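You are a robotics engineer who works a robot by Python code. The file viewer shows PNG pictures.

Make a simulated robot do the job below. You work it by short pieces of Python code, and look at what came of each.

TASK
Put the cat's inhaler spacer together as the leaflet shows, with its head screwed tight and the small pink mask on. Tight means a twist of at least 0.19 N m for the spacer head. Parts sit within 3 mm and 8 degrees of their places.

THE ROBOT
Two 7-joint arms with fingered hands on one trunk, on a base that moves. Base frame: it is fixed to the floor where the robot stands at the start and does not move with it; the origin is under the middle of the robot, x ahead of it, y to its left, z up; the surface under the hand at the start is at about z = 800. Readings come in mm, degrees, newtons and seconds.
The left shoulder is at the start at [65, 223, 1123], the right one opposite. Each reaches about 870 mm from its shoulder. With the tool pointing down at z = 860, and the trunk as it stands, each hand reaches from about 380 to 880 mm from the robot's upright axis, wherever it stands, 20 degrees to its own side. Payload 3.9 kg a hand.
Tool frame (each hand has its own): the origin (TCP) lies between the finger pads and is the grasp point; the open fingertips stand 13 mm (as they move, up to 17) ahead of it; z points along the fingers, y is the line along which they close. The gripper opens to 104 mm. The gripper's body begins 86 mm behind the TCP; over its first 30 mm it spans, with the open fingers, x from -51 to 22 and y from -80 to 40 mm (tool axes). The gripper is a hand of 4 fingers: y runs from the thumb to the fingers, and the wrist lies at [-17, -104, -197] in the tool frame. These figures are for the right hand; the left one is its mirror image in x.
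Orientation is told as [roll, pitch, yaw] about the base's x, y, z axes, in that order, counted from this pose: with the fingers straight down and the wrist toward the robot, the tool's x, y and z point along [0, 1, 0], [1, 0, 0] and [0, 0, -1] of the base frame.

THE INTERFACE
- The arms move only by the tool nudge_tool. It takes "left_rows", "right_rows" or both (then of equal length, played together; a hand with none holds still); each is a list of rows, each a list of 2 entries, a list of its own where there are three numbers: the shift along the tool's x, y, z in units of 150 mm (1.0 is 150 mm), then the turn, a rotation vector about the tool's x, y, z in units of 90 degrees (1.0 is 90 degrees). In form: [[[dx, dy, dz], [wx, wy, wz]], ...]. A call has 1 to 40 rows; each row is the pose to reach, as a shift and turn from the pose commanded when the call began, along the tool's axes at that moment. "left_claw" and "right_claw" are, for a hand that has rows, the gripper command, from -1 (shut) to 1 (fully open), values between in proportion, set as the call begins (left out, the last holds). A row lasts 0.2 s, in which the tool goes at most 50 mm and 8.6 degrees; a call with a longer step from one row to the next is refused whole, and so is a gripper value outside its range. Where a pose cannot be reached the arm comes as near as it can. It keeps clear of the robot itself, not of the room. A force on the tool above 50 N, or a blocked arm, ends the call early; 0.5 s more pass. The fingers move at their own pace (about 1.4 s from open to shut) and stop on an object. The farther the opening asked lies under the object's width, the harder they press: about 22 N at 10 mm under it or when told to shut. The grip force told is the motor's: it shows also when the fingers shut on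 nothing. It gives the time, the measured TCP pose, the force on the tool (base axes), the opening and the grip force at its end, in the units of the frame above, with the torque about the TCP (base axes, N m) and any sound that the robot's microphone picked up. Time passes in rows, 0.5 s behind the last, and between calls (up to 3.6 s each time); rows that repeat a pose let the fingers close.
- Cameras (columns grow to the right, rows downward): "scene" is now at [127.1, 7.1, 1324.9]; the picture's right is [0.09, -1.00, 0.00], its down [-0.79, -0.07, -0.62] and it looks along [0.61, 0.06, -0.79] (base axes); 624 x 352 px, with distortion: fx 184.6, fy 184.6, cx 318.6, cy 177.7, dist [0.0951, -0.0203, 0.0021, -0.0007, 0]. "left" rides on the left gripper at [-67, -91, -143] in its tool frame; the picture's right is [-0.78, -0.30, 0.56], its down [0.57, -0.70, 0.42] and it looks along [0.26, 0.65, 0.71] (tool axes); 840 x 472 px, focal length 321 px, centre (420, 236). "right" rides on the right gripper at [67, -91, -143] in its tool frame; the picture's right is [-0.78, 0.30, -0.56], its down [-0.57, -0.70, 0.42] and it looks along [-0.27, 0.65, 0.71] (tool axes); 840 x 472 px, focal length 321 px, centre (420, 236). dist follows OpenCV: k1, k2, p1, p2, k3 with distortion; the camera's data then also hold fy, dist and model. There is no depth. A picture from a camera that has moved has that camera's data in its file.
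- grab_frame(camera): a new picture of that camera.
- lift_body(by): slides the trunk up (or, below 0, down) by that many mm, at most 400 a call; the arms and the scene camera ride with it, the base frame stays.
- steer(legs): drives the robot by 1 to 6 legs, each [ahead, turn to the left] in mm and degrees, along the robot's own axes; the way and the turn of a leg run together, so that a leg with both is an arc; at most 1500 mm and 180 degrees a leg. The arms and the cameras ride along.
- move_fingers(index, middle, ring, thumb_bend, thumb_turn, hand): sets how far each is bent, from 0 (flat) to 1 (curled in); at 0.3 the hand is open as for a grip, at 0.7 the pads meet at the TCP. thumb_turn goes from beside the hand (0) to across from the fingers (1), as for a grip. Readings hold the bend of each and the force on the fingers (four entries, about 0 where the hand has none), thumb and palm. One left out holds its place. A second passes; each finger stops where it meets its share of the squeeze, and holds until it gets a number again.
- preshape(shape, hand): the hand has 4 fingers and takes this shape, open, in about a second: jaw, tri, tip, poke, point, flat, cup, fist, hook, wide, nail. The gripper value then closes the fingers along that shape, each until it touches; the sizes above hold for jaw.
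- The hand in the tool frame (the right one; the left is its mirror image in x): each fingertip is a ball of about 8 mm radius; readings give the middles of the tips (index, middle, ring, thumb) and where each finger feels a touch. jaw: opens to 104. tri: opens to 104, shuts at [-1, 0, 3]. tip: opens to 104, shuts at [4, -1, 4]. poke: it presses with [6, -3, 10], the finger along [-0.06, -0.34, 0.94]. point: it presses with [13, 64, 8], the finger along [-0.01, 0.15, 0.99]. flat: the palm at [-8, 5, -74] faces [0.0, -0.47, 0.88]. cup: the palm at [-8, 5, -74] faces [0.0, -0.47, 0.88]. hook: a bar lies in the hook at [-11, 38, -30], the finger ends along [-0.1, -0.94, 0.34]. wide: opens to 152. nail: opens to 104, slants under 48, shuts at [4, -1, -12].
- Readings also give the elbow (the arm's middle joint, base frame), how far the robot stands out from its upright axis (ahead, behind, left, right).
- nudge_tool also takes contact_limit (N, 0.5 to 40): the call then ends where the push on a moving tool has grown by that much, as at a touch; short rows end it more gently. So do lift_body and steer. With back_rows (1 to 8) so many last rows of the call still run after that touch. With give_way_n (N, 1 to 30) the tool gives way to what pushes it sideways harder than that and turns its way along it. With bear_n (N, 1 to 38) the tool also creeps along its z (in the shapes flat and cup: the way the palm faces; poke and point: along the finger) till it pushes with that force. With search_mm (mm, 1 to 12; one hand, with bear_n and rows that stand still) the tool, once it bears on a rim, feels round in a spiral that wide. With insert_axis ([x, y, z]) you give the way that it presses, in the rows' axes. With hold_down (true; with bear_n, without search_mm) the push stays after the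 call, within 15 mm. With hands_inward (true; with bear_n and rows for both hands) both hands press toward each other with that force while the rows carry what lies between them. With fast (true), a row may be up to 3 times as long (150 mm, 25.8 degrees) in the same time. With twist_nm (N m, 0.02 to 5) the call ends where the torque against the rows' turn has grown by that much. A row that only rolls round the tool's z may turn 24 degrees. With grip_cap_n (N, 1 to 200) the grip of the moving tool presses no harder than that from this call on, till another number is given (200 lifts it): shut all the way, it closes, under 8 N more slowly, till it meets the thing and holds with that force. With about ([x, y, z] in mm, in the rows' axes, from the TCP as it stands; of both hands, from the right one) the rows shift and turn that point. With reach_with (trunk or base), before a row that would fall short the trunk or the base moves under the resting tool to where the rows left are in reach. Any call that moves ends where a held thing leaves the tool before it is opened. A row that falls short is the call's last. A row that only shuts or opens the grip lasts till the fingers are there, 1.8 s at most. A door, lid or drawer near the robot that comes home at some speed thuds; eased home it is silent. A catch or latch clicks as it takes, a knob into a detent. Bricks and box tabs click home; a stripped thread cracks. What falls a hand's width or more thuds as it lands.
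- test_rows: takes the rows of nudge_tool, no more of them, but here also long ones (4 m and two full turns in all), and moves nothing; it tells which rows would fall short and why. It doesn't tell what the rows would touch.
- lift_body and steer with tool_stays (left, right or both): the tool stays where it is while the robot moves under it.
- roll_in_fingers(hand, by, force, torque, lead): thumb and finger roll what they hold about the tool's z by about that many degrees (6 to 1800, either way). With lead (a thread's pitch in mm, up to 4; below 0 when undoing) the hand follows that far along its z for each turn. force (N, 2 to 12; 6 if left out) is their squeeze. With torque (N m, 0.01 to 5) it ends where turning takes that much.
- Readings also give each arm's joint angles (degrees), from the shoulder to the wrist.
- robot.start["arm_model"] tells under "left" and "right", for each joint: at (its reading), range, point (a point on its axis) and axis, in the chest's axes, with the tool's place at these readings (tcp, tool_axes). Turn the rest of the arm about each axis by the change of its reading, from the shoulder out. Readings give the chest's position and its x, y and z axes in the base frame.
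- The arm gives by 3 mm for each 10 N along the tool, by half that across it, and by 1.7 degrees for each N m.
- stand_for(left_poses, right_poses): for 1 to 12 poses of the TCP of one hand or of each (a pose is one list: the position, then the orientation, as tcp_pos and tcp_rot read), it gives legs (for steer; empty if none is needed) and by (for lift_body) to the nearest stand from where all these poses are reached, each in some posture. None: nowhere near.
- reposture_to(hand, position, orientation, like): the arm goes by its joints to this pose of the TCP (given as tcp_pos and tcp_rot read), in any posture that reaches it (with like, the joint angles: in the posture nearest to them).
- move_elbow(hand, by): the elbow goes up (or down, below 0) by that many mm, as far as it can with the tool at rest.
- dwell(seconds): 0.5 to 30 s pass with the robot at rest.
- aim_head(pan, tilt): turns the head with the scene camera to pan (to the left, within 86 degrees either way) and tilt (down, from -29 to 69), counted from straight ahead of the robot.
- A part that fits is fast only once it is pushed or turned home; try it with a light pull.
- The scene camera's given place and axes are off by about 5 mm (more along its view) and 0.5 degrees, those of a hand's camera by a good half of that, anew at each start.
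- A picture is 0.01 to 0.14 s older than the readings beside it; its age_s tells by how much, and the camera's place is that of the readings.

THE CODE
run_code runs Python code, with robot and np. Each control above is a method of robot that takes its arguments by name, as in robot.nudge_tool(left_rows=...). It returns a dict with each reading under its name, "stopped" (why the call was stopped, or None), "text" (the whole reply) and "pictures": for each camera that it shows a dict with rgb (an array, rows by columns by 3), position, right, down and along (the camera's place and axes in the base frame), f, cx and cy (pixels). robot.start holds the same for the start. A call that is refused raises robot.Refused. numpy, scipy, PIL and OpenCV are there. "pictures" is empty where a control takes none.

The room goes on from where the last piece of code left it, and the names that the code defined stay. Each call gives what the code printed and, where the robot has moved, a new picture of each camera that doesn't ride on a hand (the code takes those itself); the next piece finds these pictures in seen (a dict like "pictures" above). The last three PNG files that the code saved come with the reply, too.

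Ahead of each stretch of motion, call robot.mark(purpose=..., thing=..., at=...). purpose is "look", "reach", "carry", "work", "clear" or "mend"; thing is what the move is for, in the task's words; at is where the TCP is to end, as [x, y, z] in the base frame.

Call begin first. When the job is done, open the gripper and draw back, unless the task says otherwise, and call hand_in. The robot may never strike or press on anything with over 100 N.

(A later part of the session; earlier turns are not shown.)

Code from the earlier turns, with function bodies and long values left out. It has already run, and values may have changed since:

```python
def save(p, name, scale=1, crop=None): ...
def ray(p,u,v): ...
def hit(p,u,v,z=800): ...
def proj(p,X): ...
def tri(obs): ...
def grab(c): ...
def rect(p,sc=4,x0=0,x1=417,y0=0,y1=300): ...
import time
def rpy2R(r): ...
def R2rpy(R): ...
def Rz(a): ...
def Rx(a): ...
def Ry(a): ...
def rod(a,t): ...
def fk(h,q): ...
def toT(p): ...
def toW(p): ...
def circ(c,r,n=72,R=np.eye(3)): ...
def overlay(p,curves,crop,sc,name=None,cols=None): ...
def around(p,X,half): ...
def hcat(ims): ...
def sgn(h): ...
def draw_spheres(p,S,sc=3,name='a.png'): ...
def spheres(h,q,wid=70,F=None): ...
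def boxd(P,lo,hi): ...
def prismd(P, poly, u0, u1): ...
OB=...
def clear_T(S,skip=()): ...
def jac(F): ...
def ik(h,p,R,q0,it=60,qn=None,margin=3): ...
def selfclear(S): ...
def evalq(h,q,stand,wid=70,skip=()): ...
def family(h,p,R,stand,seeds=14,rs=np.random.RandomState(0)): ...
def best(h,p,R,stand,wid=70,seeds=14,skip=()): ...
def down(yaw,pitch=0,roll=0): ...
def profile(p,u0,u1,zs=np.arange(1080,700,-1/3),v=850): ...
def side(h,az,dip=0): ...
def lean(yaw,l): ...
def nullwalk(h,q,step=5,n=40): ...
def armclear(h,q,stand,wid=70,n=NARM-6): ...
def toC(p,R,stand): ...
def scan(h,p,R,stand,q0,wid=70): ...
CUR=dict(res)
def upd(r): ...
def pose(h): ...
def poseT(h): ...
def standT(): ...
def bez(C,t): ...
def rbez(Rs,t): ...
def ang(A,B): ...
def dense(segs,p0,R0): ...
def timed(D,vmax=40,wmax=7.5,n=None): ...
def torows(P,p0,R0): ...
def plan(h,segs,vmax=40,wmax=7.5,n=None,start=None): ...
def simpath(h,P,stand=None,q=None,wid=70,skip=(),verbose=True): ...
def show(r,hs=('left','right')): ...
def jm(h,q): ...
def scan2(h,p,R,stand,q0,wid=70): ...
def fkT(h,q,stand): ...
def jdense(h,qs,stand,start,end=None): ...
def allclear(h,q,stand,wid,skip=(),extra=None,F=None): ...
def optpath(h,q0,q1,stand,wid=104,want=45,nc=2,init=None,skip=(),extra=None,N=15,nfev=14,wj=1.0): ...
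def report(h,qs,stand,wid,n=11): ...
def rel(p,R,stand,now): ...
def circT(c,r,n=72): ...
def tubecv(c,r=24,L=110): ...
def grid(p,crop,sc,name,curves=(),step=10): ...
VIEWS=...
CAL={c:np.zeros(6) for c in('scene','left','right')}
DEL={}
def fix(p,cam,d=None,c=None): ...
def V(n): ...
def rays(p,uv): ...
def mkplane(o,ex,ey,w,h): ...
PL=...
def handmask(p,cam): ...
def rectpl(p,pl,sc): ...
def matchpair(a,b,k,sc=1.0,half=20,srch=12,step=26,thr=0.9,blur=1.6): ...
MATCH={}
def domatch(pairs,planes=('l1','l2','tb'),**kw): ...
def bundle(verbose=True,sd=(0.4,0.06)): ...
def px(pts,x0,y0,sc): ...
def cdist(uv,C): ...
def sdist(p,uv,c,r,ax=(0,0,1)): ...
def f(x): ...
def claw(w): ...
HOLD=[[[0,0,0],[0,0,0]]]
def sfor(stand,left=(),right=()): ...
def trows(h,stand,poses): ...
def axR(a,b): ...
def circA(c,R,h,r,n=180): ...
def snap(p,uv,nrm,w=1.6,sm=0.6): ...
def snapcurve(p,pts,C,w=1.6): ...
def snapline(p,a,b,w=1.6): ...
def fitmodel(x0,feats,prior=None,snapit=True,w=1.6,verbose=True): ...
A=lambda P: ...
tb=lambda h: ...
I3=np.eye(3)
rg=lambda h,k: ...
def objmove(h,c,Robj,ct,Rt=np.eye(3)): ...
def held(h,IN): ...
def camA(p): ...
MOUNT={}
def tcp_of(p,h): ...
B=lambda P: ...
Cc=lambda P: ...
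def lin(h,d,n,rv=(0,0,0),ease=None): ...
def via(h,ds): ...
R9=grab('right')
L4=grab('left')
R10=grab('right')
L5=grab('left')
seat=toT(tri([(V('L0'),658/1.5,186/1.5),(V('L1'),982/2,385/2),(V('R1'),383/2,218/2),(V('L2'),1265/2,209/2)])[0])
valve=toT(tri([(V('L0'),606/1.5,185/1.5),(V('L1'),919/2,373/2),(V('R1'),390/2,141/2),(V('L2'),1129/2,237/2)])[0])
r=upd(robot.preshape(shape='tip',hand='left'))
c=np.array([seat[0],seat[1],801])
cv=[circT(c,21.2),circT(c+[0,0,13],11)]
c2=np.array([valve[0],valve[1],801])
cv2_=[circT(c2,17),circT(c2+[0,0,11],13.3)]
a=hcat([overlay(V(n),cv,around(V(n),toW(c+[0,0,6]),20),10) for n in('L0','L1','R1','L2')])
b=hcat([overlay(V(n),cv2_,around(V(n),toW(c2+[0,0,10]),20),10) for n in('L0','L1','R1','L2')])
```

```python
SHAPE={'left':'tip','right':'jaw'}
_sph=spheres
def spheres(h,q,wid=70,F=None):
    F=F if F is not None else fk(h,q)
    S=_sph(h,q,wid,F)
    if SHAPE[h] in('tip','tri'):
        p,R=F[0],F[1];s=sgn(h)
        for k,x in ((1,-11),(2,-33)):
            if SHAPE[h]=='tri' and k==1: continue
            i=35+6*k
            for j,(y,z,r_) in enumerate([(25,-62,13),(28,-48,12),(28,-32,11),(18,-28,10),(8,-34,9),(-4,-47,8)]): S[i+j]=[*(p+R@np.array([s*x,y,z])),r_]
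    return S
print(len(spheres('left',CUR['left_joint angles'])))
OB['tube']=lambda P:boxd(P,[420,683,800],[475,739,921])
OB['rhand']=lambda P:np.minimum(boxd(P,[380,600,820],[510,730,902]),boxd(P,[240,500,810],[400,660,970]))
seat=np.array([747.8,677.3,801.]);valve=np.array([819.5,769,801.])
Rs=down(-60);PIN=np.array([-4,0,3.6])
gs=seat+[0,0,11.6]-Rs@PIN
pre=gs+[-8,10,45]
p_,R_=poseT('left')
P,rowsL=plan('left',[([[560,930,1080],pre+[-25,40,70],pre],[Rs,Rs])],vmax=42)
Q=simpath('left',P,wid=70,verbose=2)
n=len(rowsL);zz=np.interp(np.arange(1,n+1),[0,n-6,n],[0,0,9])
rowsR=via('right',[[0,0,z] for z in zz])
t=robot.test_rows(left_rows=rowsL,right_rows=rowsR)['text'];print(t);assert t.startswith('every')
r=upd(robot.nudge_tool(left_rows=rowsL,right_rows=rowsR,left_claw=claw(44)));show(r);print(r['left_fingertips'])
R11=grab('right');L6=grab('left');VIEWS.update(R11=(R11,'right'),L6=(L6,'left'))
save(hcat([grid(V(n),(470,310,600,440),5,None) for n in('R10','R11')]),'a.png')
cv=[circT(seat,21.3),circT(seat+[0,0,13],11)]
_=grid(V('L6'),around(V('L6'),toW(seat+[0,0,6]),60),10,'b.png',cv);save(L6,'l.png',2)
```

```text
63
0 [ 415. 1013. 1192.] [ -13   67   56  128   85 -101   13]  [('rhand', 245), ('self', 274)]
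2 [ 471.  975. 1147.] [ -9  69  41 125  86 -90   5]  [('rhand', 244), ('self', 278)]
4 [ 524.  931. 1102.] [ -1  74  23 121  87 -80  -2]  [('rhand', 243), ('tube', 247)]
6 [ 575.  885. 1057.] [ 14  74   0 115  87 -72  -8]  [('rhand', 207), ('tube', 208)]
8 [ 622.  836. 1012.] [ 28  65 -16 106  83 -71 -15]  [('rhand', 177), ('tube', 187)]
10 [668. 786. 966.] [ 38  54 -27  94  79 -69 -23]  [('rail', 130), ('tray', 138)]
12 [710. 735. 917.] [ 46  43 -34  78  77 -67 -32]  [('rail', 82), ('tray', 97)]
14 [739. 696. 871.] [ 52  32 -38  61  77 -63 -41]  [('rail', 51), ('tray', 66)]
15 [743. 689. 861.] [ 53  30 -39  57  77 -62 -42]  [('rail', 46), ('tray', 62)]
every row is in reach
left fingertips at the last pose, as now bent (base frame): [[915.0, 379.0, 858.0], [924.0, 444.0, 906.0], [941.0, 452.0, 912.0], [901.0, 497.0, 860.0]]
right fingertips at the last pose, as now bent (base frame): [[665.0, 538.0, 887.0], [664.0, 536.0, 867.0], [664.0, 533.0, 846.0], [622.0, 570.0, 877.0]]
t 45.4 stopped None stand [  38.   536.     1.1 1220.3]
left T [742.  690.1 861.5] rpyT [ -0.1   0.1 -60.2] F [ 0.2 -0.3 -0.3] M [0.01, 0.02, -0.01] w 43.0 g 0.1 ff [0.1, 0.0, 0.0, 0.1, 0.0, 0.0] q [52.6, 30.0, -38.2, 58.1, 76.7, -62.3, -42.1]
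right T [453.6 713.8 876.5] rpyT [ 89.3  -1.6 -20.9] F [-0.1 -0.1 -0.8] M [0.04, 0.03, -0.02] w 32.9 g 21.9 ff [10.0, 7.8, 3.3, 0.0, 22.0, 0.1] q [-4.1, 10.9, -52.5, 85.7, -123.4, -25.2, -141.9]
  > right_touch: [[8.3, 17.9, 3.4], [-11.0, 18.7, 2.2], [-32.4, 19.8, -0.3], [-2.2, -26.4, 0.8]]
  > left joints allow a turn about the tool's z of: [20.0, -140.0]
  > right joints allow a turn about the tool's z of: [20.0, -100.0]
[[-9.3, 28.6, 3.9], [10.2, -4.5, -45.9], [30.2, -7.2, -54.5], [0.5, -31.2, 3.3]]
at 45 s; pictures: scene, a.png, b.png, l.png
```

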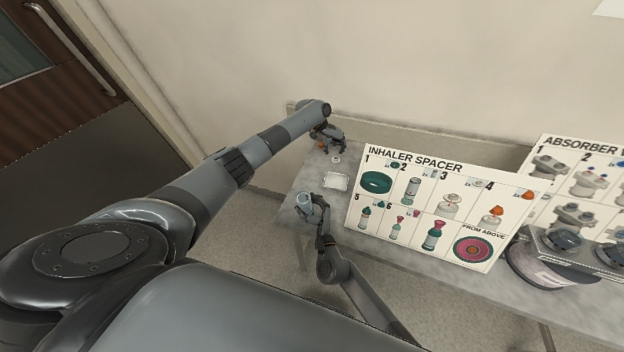

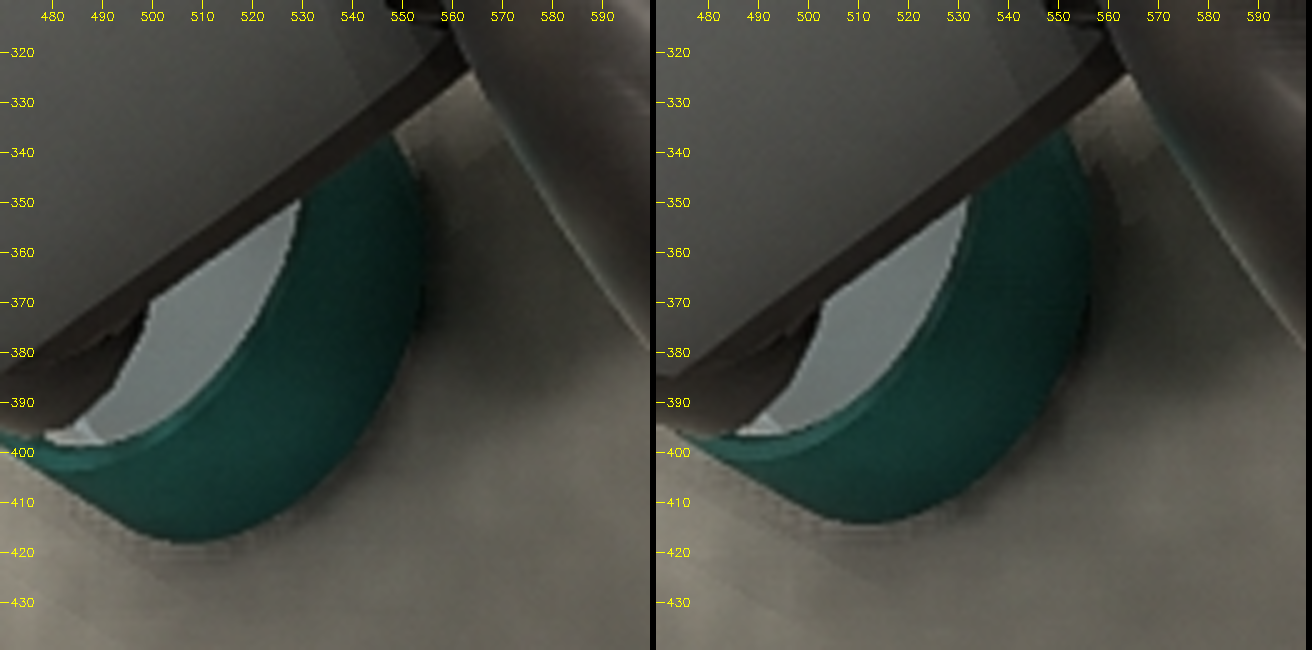

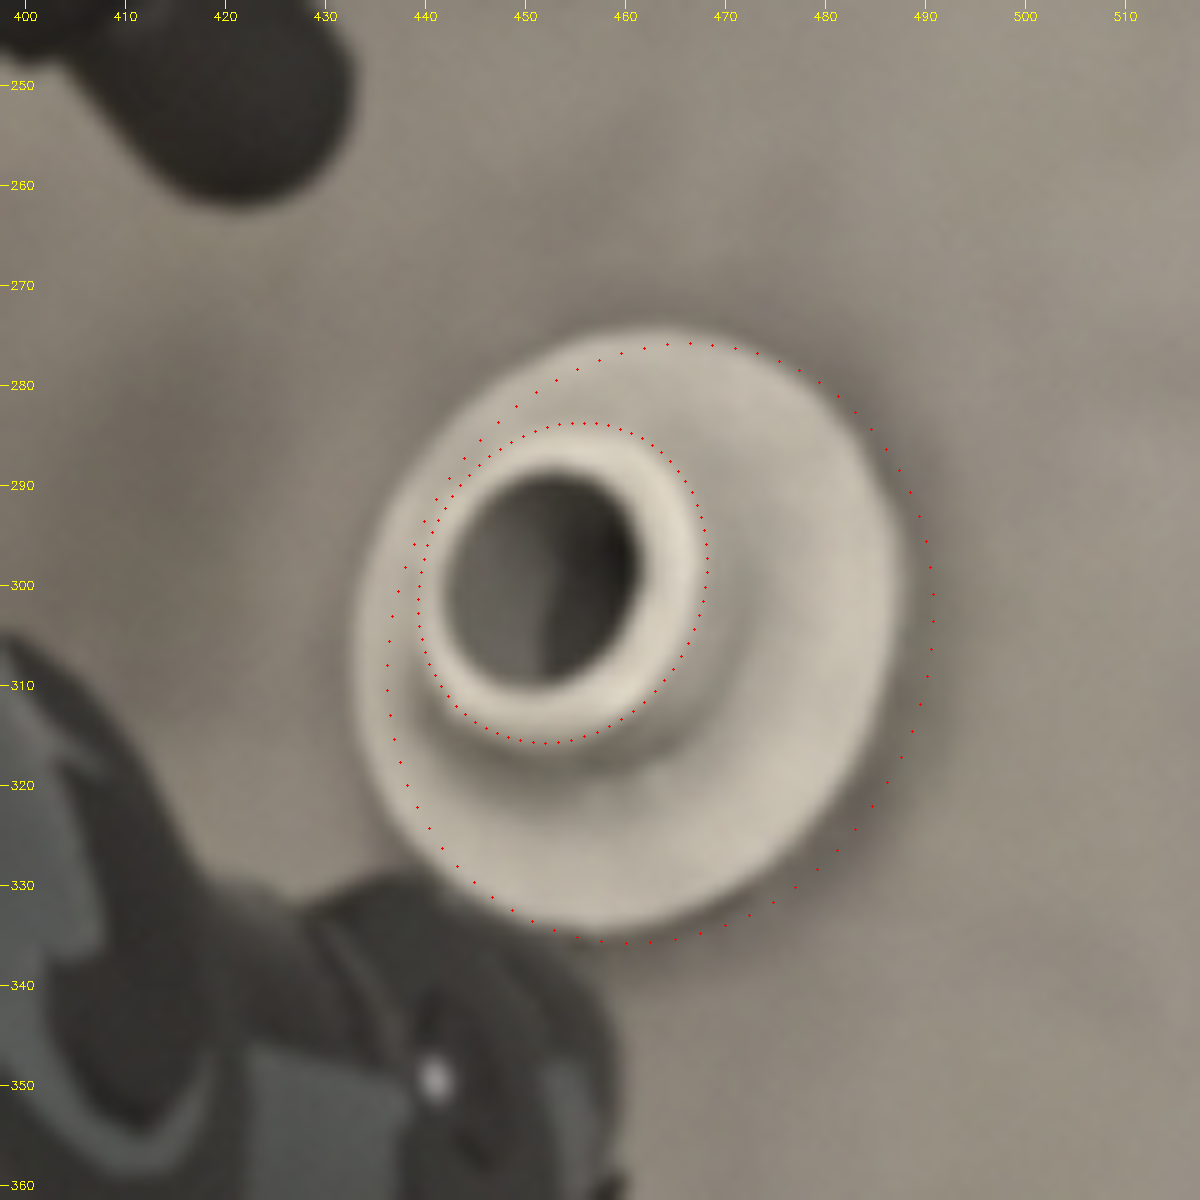

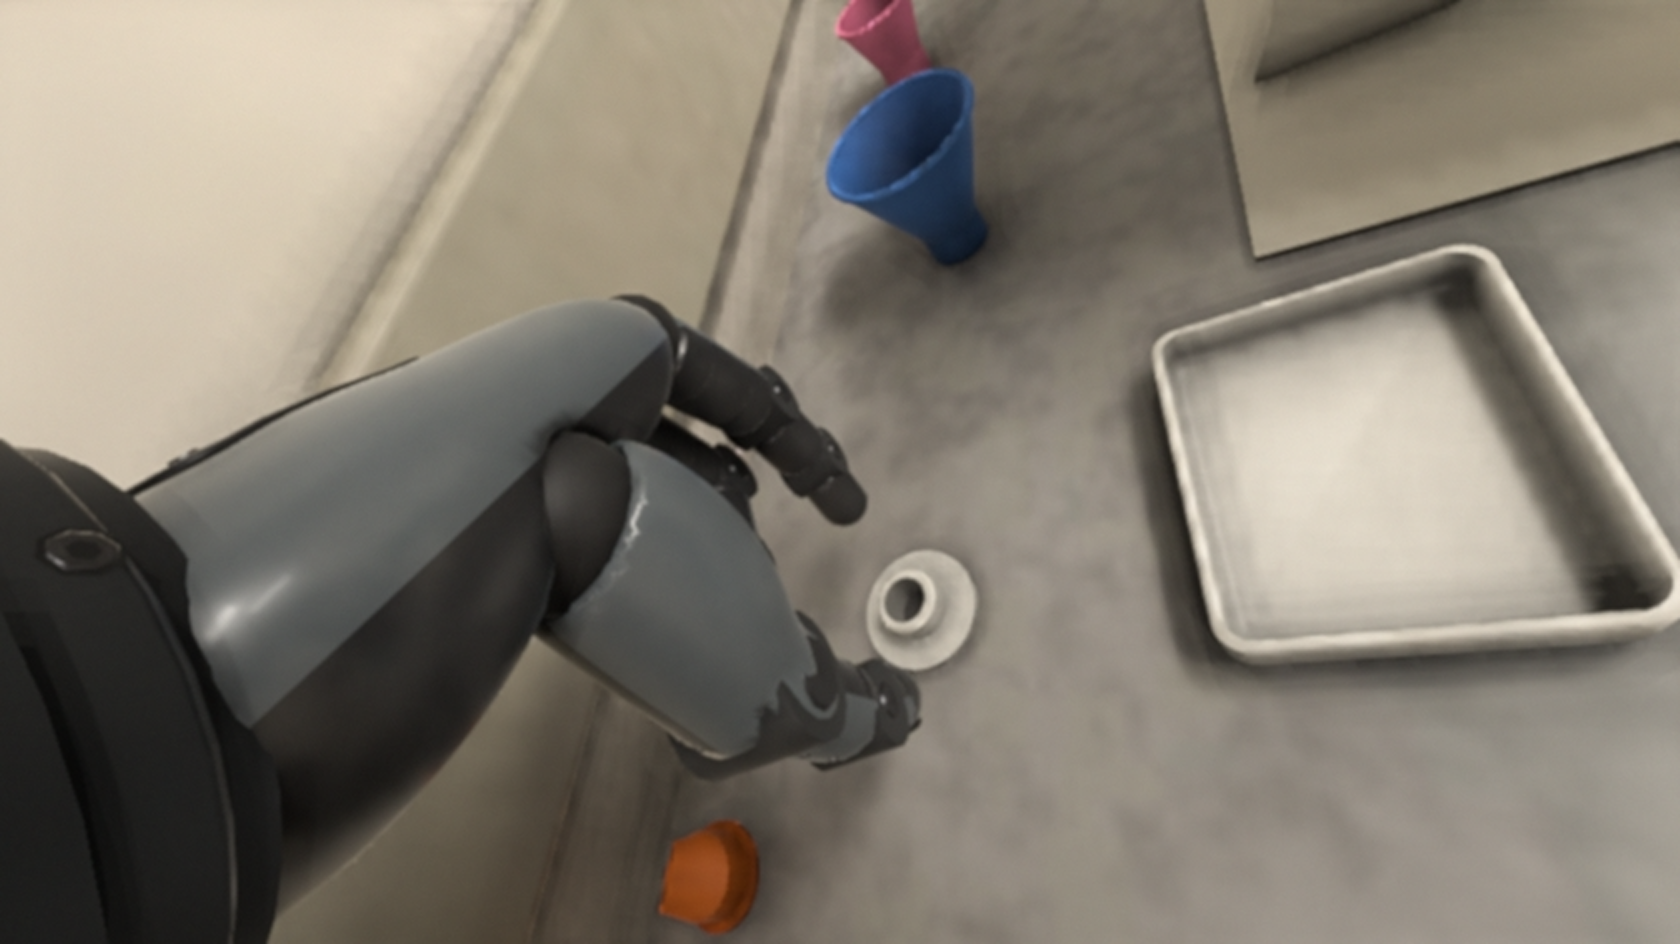

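```python
t0=time.time()
for k in [('R0','R1','tb'),('R0','S0','tb'),('R2','S0','tb'),('R2','S2','tb'),('L1','R0','tb'),('R0','R1','l2'),('R0','S0','l2')]: MATCH.pop(k,None)
domatch([('L6','L2'),('L6','S5'),('L6','R1'),('L6','L0')],planes=('tb',),srch=5,step=12,half=14,thr=0.85)
print({k:len(v) for k,v in MATCH.items() if k[0]=='L6'})
bundle(False);print({c:np.round(v,2).tolist() for c,v in CAL.items()},np.round(DEL['L6'],2).tolist(),PL['tb']['o'][2],time.time()-t0)
pL=V('L6');x0_,y0_=[int(a) for a in around(V('L6'),toW(seat+[0,0,6]),60)[:2]];print(x0_,y0_)
B=lambda P:px(P,398,242,10)
sf=lambda hk,rk:(lambda x:([x[0],x[1],x[2]],I3,x[hk],x[rk]))
_=grid(pL,(315,395,395,472),14,'a.png');_=grid(pL,(425,265,500,345),14,'b.png')
```

```text
{('L6', 'L2', 'tb'): 111, ('L6', 'S5', 'tb'): 19, ('L6', 'R1', 'tb'): 3, ('L6', 'L0', 'tb'): 5}
{'scene': [-1.79, 3.17, -8.38, 0.32, 0.42, 0.38], 'left': [0.7, 3.41, 3.8, -0.01, 0.29, 0.11], 'right': [1.33, 1.73, 2.14, -0.07, -0.04, 0.08]} [-0.04, -0.0, -0.45, 0.03, 0.01, -0.01] 800.9033156178959 59.22794699668884
397 242
at 45 s; pictures: a.png, b.png
```

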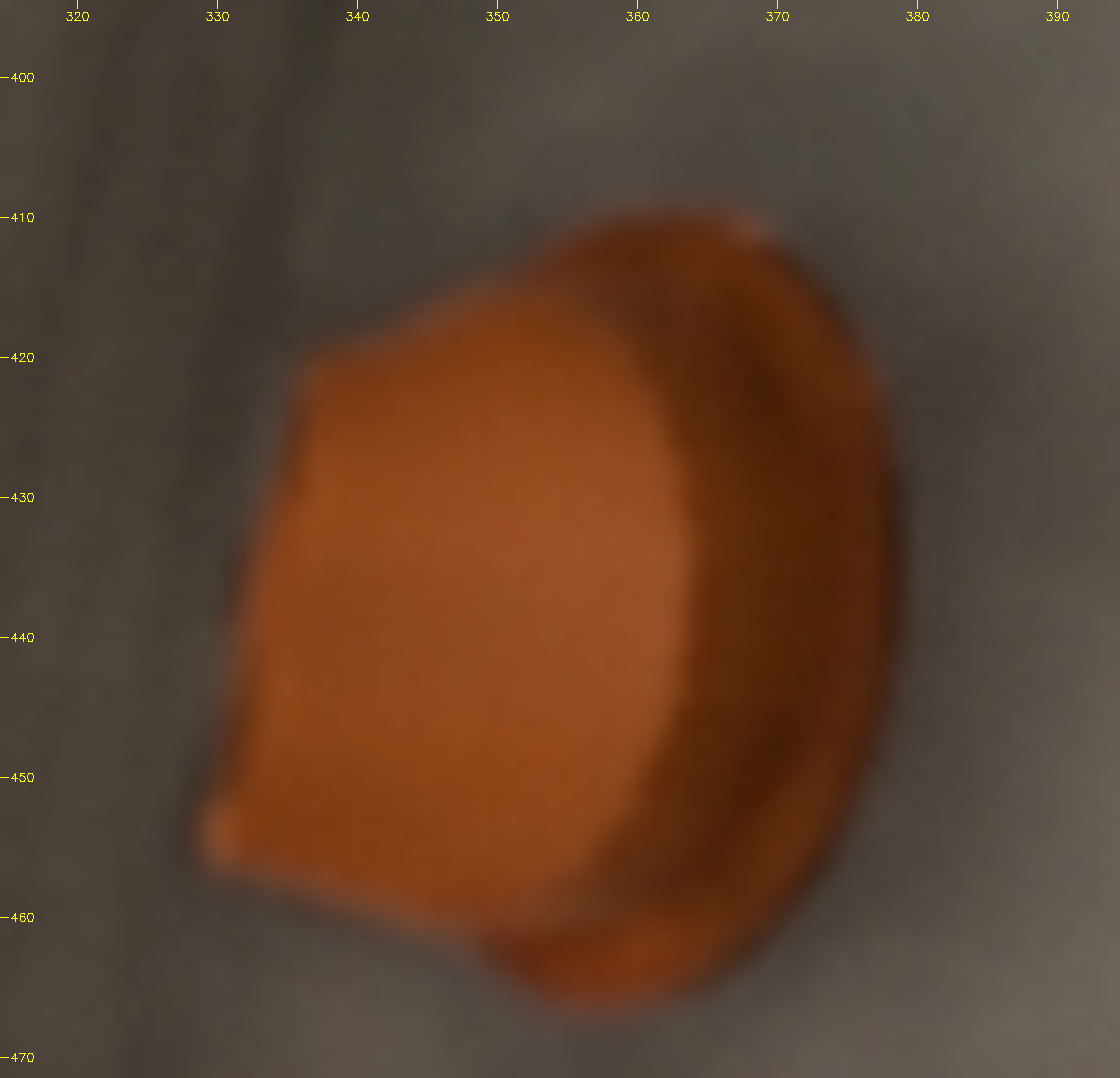

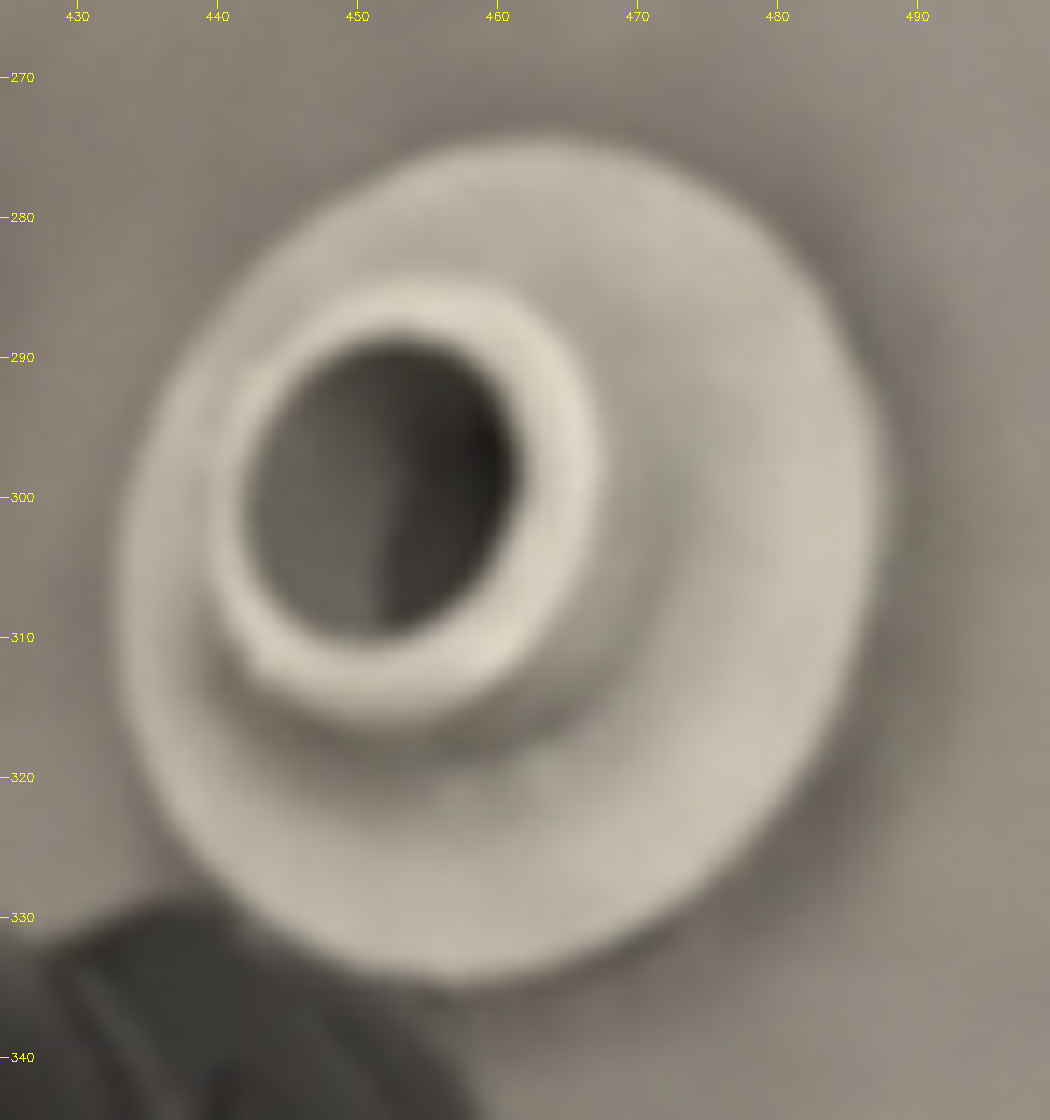

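```python
B=lambda P:px(P,425,265,14)
feats=[(pL,'c',B([(200,860),(125,720),(115,560),(170,380),(290,240),(430,152),(560,135),(700,180),(820,290),(885,440),(875,620),(800,780),(660,910),(470,985),(360,972)]),sf(3,4),1),
(pL,'c',B([(245,500),(290,385),(400,337),(495,380),(527,470),(480,590),(370,645),(280,610),(245,520)]),sf(5,6),1),
(pL,'c',B([(270,690),(380,725),(490,690),(580,580),(607,450)]),sf(7,8),0.5)]
xs=fitmodel([747.8,677.3,800.9,2.8,21.2,13,8,11.5,11],feats,prior=lambda x:np.array([(x[2]-800.9)/0.05,(x[3]-2.8)/0.1,(x[8]-11)/0.3]))
A2=lambda P:px(P,315,395,14)
feats=[(pL,'c',A2([(480,960),(590,1015),(720,975),(840,830),(900,620),(885,420),(800,260),(680,205),(580,225)]),sf(3,4),1),
(pL,'c',A2([(620,330),(680,470),(690,600),(660,760),(590,870)]),sf(5,6),1)]
xv=fitmodel([819.5,769,800.9,1.5,16.5,11,13.2],feats,prior=lambda x:np.array([(x[2]-800.9)/0.05,(x[3]-1.5)/0.3,(x[6]-13.2)/0.5]))
for z in (823,826,829):
    a=toT(hit(pL,*A2([(312,362)])[0],z));b=toT(hit(pL,*A2([(212,860)])[0],z));print(z,a,b,(a+b)/2,np.linalg.norm(a-b),np.degrees(np.arctan2(*(b-a)[[1,0]])))
cv=[circA(*sf(h,k)(xs),60) for h,k in((3,4),(5,6),(7,8))];cvv=[circA(*sf(h,k)(xv),60) for h,k in((3,4),(5,6))]
a=hcat([overlay(V(n),cv,around(V(n),toW(seat+[0,0,6]),w),int(240/w)) for n,w in(('L6',40),('R1',20),('L2',20))])
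b=hcat([overlay(V(n),cvv,around(V(n),toW(valve+[0,0,10]),w),int(240/w)) for n,w in(('L6',40),('R1',20),('L2',20))])
save(np.vstack([a,b]),'a.png')
```

```text
x [749.02, 677.0, 800.9, 2.8, 21.26, 12.98, 7.57, 11.19, 10.8] +- [0.11, 0.08, 0.05, 0.1, 0.07, 0.24, 0.07, 0.57, 0.22]
  res [(84, 0.0, 0.13), (91, -0.0, 0.1), (35, -0.04, 0.13)]
x [819.29, 769.35, 800.9, 1.5, 16.85, 12.69, 13.02] +- [0.32, 0.09, 0.05, 0.3, 0.1, 0.57, 0.33]
  res [(60, 0.02, 0.32), (28, -0.0, 0.12)]
823 [824.5 760.1 823. ] [824.3 780.3 823. ] [824.4 770.2 823. ] 20.16825914820483 90.66178985976283
826 [821.4 759.7 826. ] [821.2 779.5 826. ] [821.3 769.6 826. ] 19.827552612401895 90.66178985976313
829 [818.3 759.3 829. ] [818.1 778.8 829. ] [818.2 769.  829. ] 19.48684607659885 90.66178985976313
at 45 s; pictures: a.png
```

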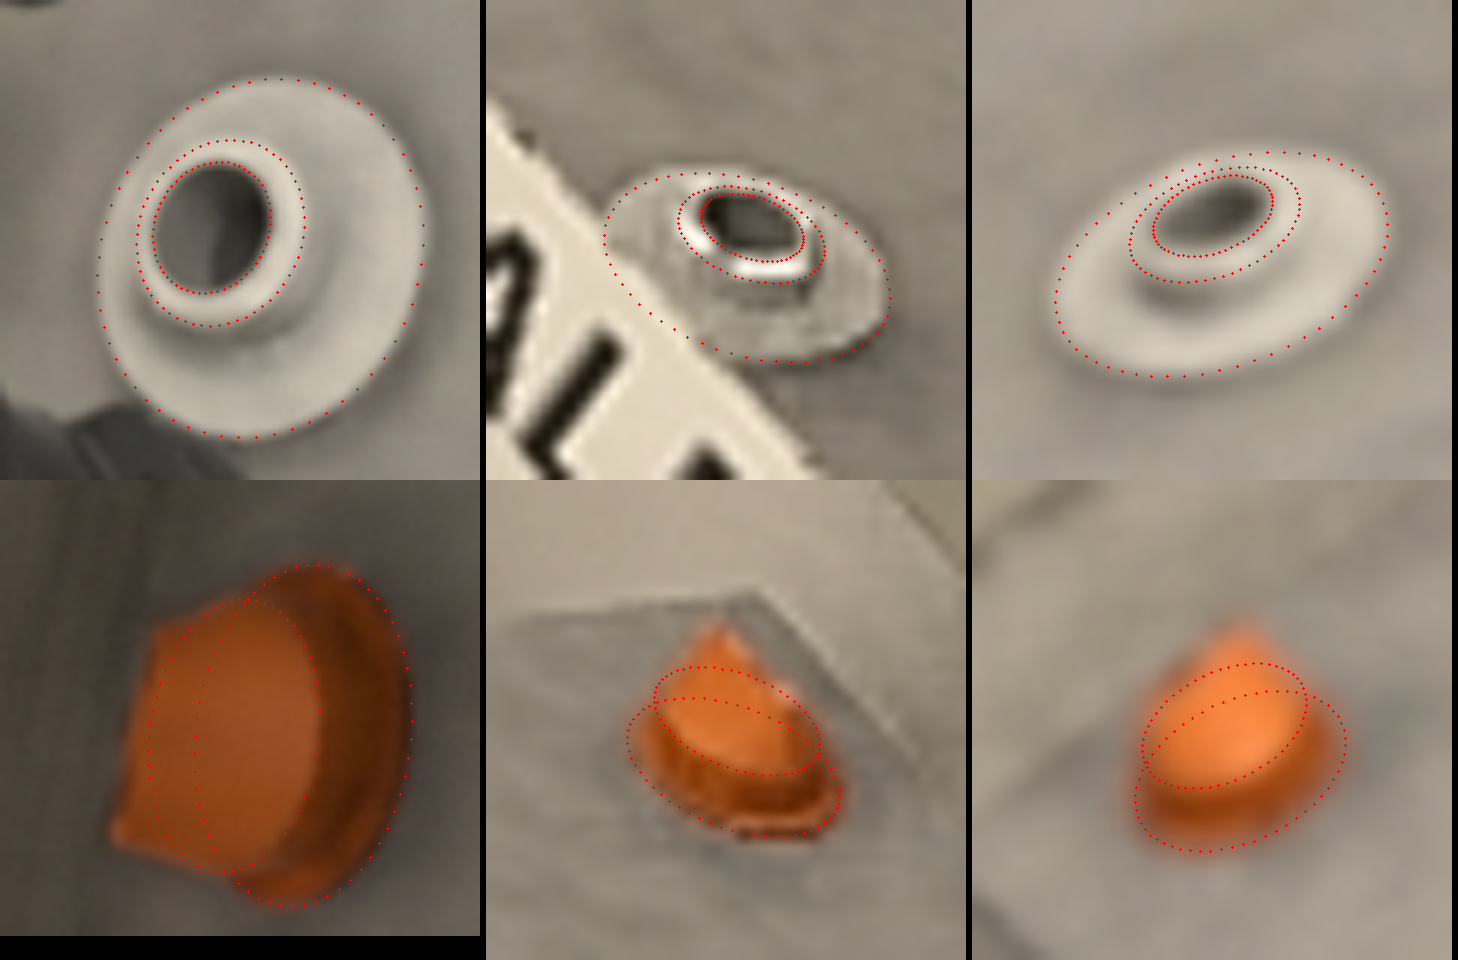

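```python
seat=np.array([749.0,677.0,800.9]);valve=np.array([819.3,769.4,800.9])
PIN=np.array([-4.3,-1.2,3.7])
gs=seat+[0,0,10.8]-Rs@PIN
P,rowsL=plan('left',[([gs+[0,0,22],gs+[0,0,4]],[Rs])],vmax=14)
n=len(rowsL);rowsR=lin('right',[0,0,-3.5],n)
r=upd(robot.nudge_tool(left_rows=rowsL,right_rows=rowsR,left_claw=claw(31),grip_cap_n=None) if False else robot.nudge_tool(left_rows=rowsL,right_rows=rowsR,left_claw=claw(31)));show(r);print(gs,r['left_fingertips'])
L7=grab('left');VIEWS['L7']=(L7,'left')
def tipsT(h):
    p,R=poseT(h);return np.array(CUR[h+'_fingertips'])@R.T+p
def ballcv(p,X,r=8):
    X=toW(X);d=X-p['position'];d/=np.linalg.norm(d);a=np.cross(d,[0,0,1]);a/=np.linalg.norm(a);return circ(X,r,40,np.stack([a,np.cross(d,a),d],1))
T=tipsT('left');print(T[[0,3]],T[[0,3]].mean(0))
_=grid(V('L7'),(380,220,500,350),9,'a.png',cv+[ballcv(V('L7'),T[i]) for i in(0,3)])
```

```text
t 47.1 stopped None stand [  37.9  535.7    1.1 1220.4]
left T [756.6 678.7 819.6] rpyT [ -0.1   0.1 -60.2] F [ 0.6  0.5 -0.7] M [0.01, 0.04, 0.01] w 27.8 g 0.0 ff [0.1, 0.1, 0.0, 0.1, 0.0, 0.1] q [57.1, 21.8, -38.7, 40.5, 78.5, -58.0, -51.5]
right T [453.8 714.9 876.4] rpyT [ 89.4  -1.8 -20.8] F [ 2.2 -0.7  3.5] M [-0.02, -0.08, -0.02] w 32.9 g 22.1 ff [11.5, 7.6, 2.4, 0.0, 20.2, 0.0] q [-3.7, 11.0, -52.7, 85.1, -123.7, -25.8, -141.4]
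  > right_touch: [[10.3, 17.9, 3.1], [-11.1, 18.3, 1.6], [-32.6, 19.3, -2.1], [-0.5, -25.8, 0.9]]
  > left joints allow a turn about the tool's z of: [0.0, -120.0]
  > right joints allow a turn about the tool's z of: [20.0, -100.0]
[753.3 678.1 815.4] [[-9.2, 22.1, 5.0], [11.2, -3.8, -46.2], [30.2, -7.2, -54.5], [0.5, -25.2, 2.3]]
[[759.6 655.  814.6]
 [744.5 700.8 817.3]] [752.1 677.9 816. ]
at 47 s; pictures: scene, a.png
```

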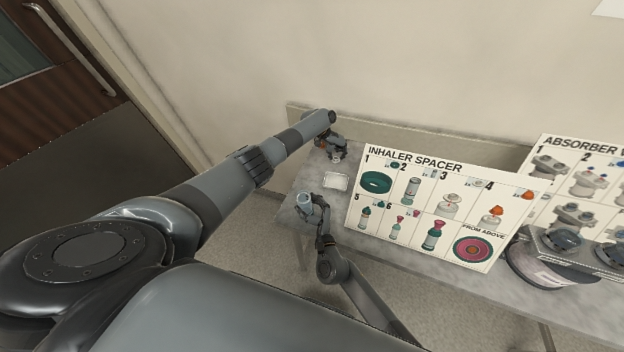

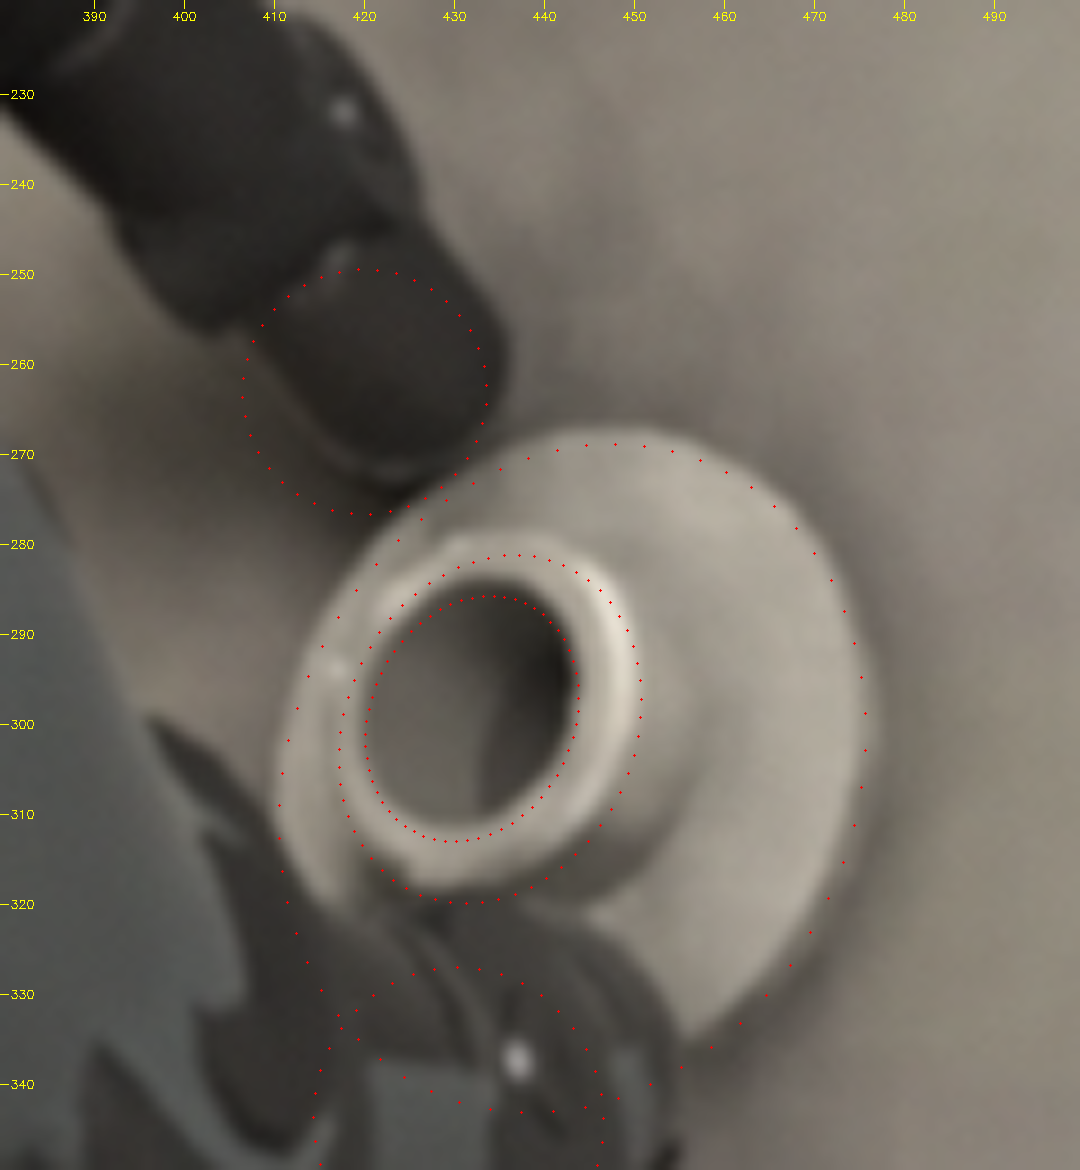

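```python
MOUNT['right']=(np.array([67,-91,-143.2]),MOUNT['right'][1]);MOUNT['left']=(np.array([-67,-91,-143.2]),MOUNT['left'][1])
def autofit(x0,p,arcs,prior=None,w=3.0,verbose=True):
    """arcs: (fn, list of approximate pixel points)"""
    return fitmodel(x0,[(p,'c',np.array(pts,float),fn,1) for fn,pts in arcs],prior,w=w,verbose=verbose)
pL=V('L7');B=lambda P:px(P,380,220,9)
x=autofit(xs,pL,[(sf(3,4),B([(290,860),(280,740),(320,620),(400,515),(500,445),(620,422),(750,465),(840,570),(875,720),(840,870),(770,970),(710,1025)])),(sf(5,6),B([(368,730),(400,630),(490,577),(560,615),(578,700),(530,790),(440,828),(378,780)]))],prior=lambda x:np.r_[(x[3:]-xs[3:])/0.03,(x[2]-800.9)/0.7],w=1.6)
pi,Ri=tcp_of(L7,'left');print('tcp by picture',pi,'seat bottom centre in tool',Ri.T@(x[:3]-pi))
for n in('L6','L7'): print(tcp_of(VIEWS[n][0],'left')[0])
o,d=ray(pL,423.3,259.8);o=Ri.T@(toT(o)-pi);d=Ri.T@toT(d);print('index ball on ray',[np.round(o+d*(z-o[2])/d[2],1) for z in(3,4,5)])
```

```text
x [749.02, 676.14, 801.55, 2.8, 21.26, 12.98, 7.63, 11.19, 10.8] +- [0.29, 0.18, 0.47, 0.03, 0.03, 0.03, 0.05, 0.03, 0.03]
  res [(65, -0.0, 0.23), (84, 0.16, 0.08)]
tcp by picture [754.8 675.6 818.5] seat bottom centre in tool [-4.7 -3.3 17. ]
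[742.5 688.5 861.4]
[754.8 675.6 818.5]
index ball on ray [array([-9.1, 20.1,  3. ]), array([-8.7, 20.9,  4. ]), array([-8.3, 21.7,  5. ])]
at 47 s; pictures: none, as the robot has not moved
```

```python
def trow(L): return [[(np.array(d,float)/150).tolist(),[0,0,0]] for d in L]
r=upd(robot.nudge_tool(left_rows=trow([[-.3,-1.2,1],[-.3,-1.2,2],[-.3,-1.2,3],[-.3,-1.2,3.8]]),contact_limit=1.5));show(r,['left'])
pL=fix(grab('left'),'left')
_=grid(pL,(380,220,500,350),9,'a.png')
```

```text
t 48.4 stopped None stand [  37.8  535.5    1.1 1220.4]
left T [753.2 678.8 815.2] rpyT [ -0.    0.1 -60.2] F [-0.6 -0.3  0.3] M [-0.01, 0.03, 0.0] w 28.3 g 0.1 ff [0.6, 0.0, 0.1, 0.0, 0.2, 0.1] q [56.7, 21.8, -38.7, 40.6, 78.5, -57.8, -51.8]
  > left_touch: [[-8.7, 19.0, 10.9], -, -, -]
  > right_touch: [[8.6, 19.0, 3.0], [-10.2, 18.6, 1.9], [-32.1, 20.0, -1.1], [0.5, -26.7, 1.7]]
  > left joints allow a turn about the tool's z of: [0.0, -120.0]
at 48 s; pictures: scene, a.png
```

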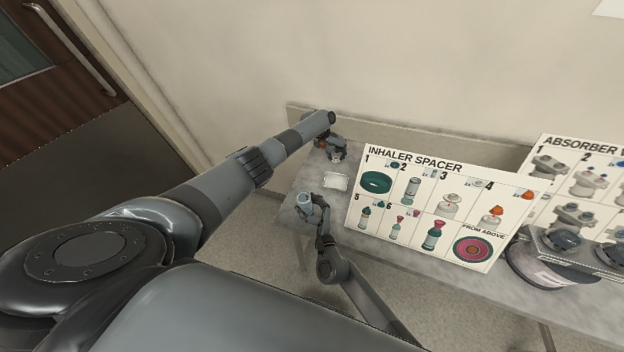

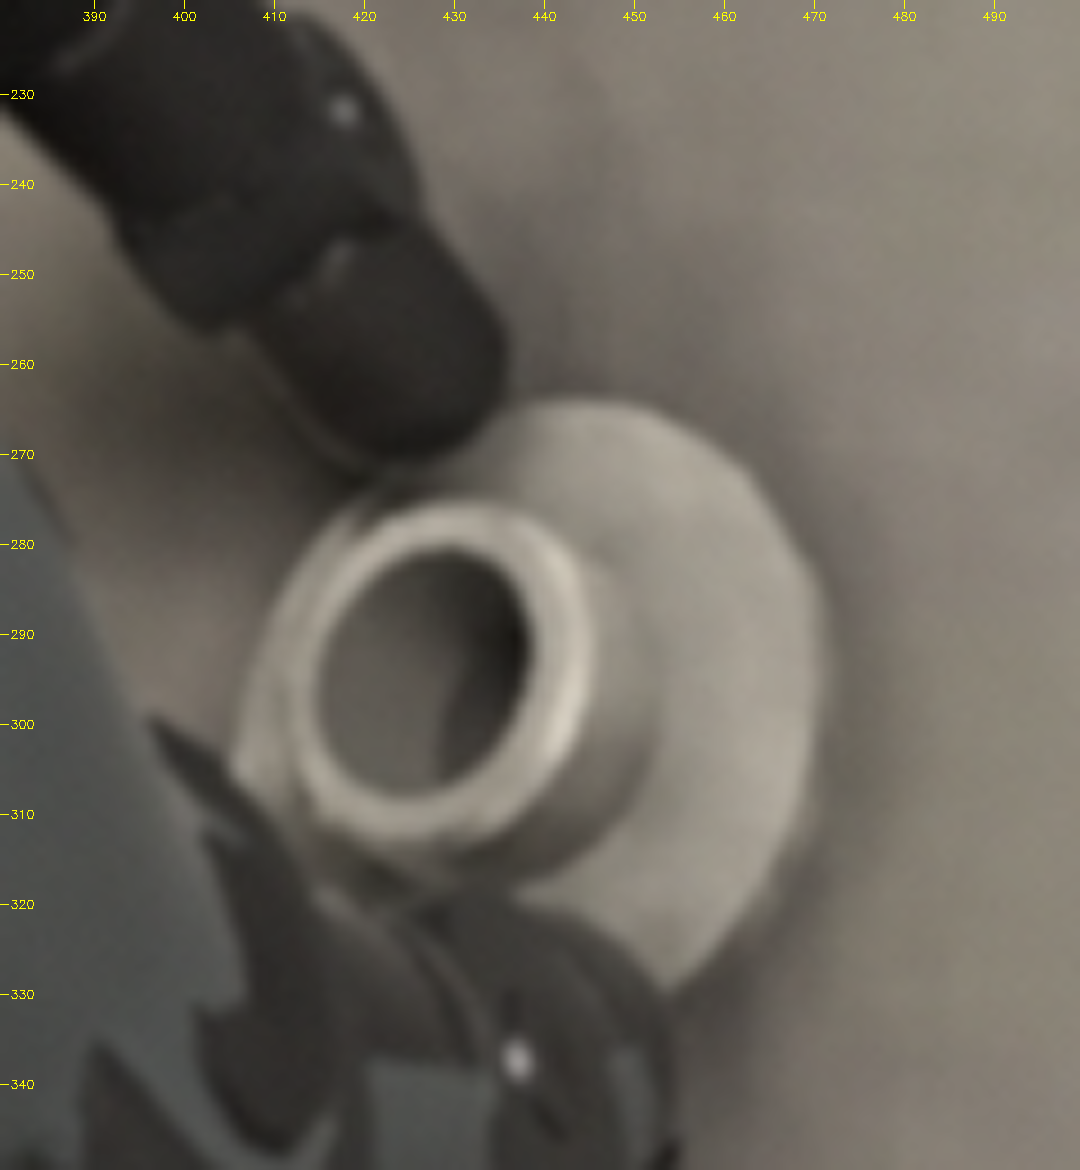

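```python
r=upd(robot.nudge_tool(left_rows=HOLD*3,left_claw=-1,grip_cap_n=6));show(r);print(r['left_fingertips'])
L8=grab('left');pL=fix(L8,'left')
_=grid(pL,(380,220,500,350),9,'a.png')
```

```text
t 49.5 stopped None stand [  39.5  535.9    1.1 1220.2]
left T [753.3 678.3 816.9] rpyT [  0.    0.  -60.2] F [-0.   0.1  2.4] M [-0.04, 0.01, 0.03] w 16.8 g 6.2 ff [7.3, 0.0, 0.0, 0.0, 5.7, 0.0] q [56.7, 21.8, -38.6, 40.8, 78.5, -57.8, -51.7]
right T [453.4 714.9 876. ] rpyT [ 89.4  -1.9 -20.8] F [ 1.8 -0.8  2.6] M [0.01, -0.1, 0.01] w 32.5 g 22.4 ff [11.1, 8.1, 2.0, 0.0, 20.3, 0.0] q [-3.7, 11.0, -52.8, 85.0, -123.8, -25.9, -141.4]
  > left_touch: [[-9.2, 17.2, 13.0], -, -, [1.8, -20.6, 11.3]]
  > right_touch: [[8.8, 18.8, 2.7], [-10.7, 18.7, 2.2], [-32.7, 20.2, -1.3], [-0.4, -26.1, 2.3]]
  > left joints allow a turn about the tool's z of: [0.0, -120.0]
[[-8.3, 16.7, 5.1], [10.8, -3.2, -49.6], [30.4, -6.5, -56.6], [1.1, -20.7, 2.9]]
at 50 s; pictures: scene, a.png
```

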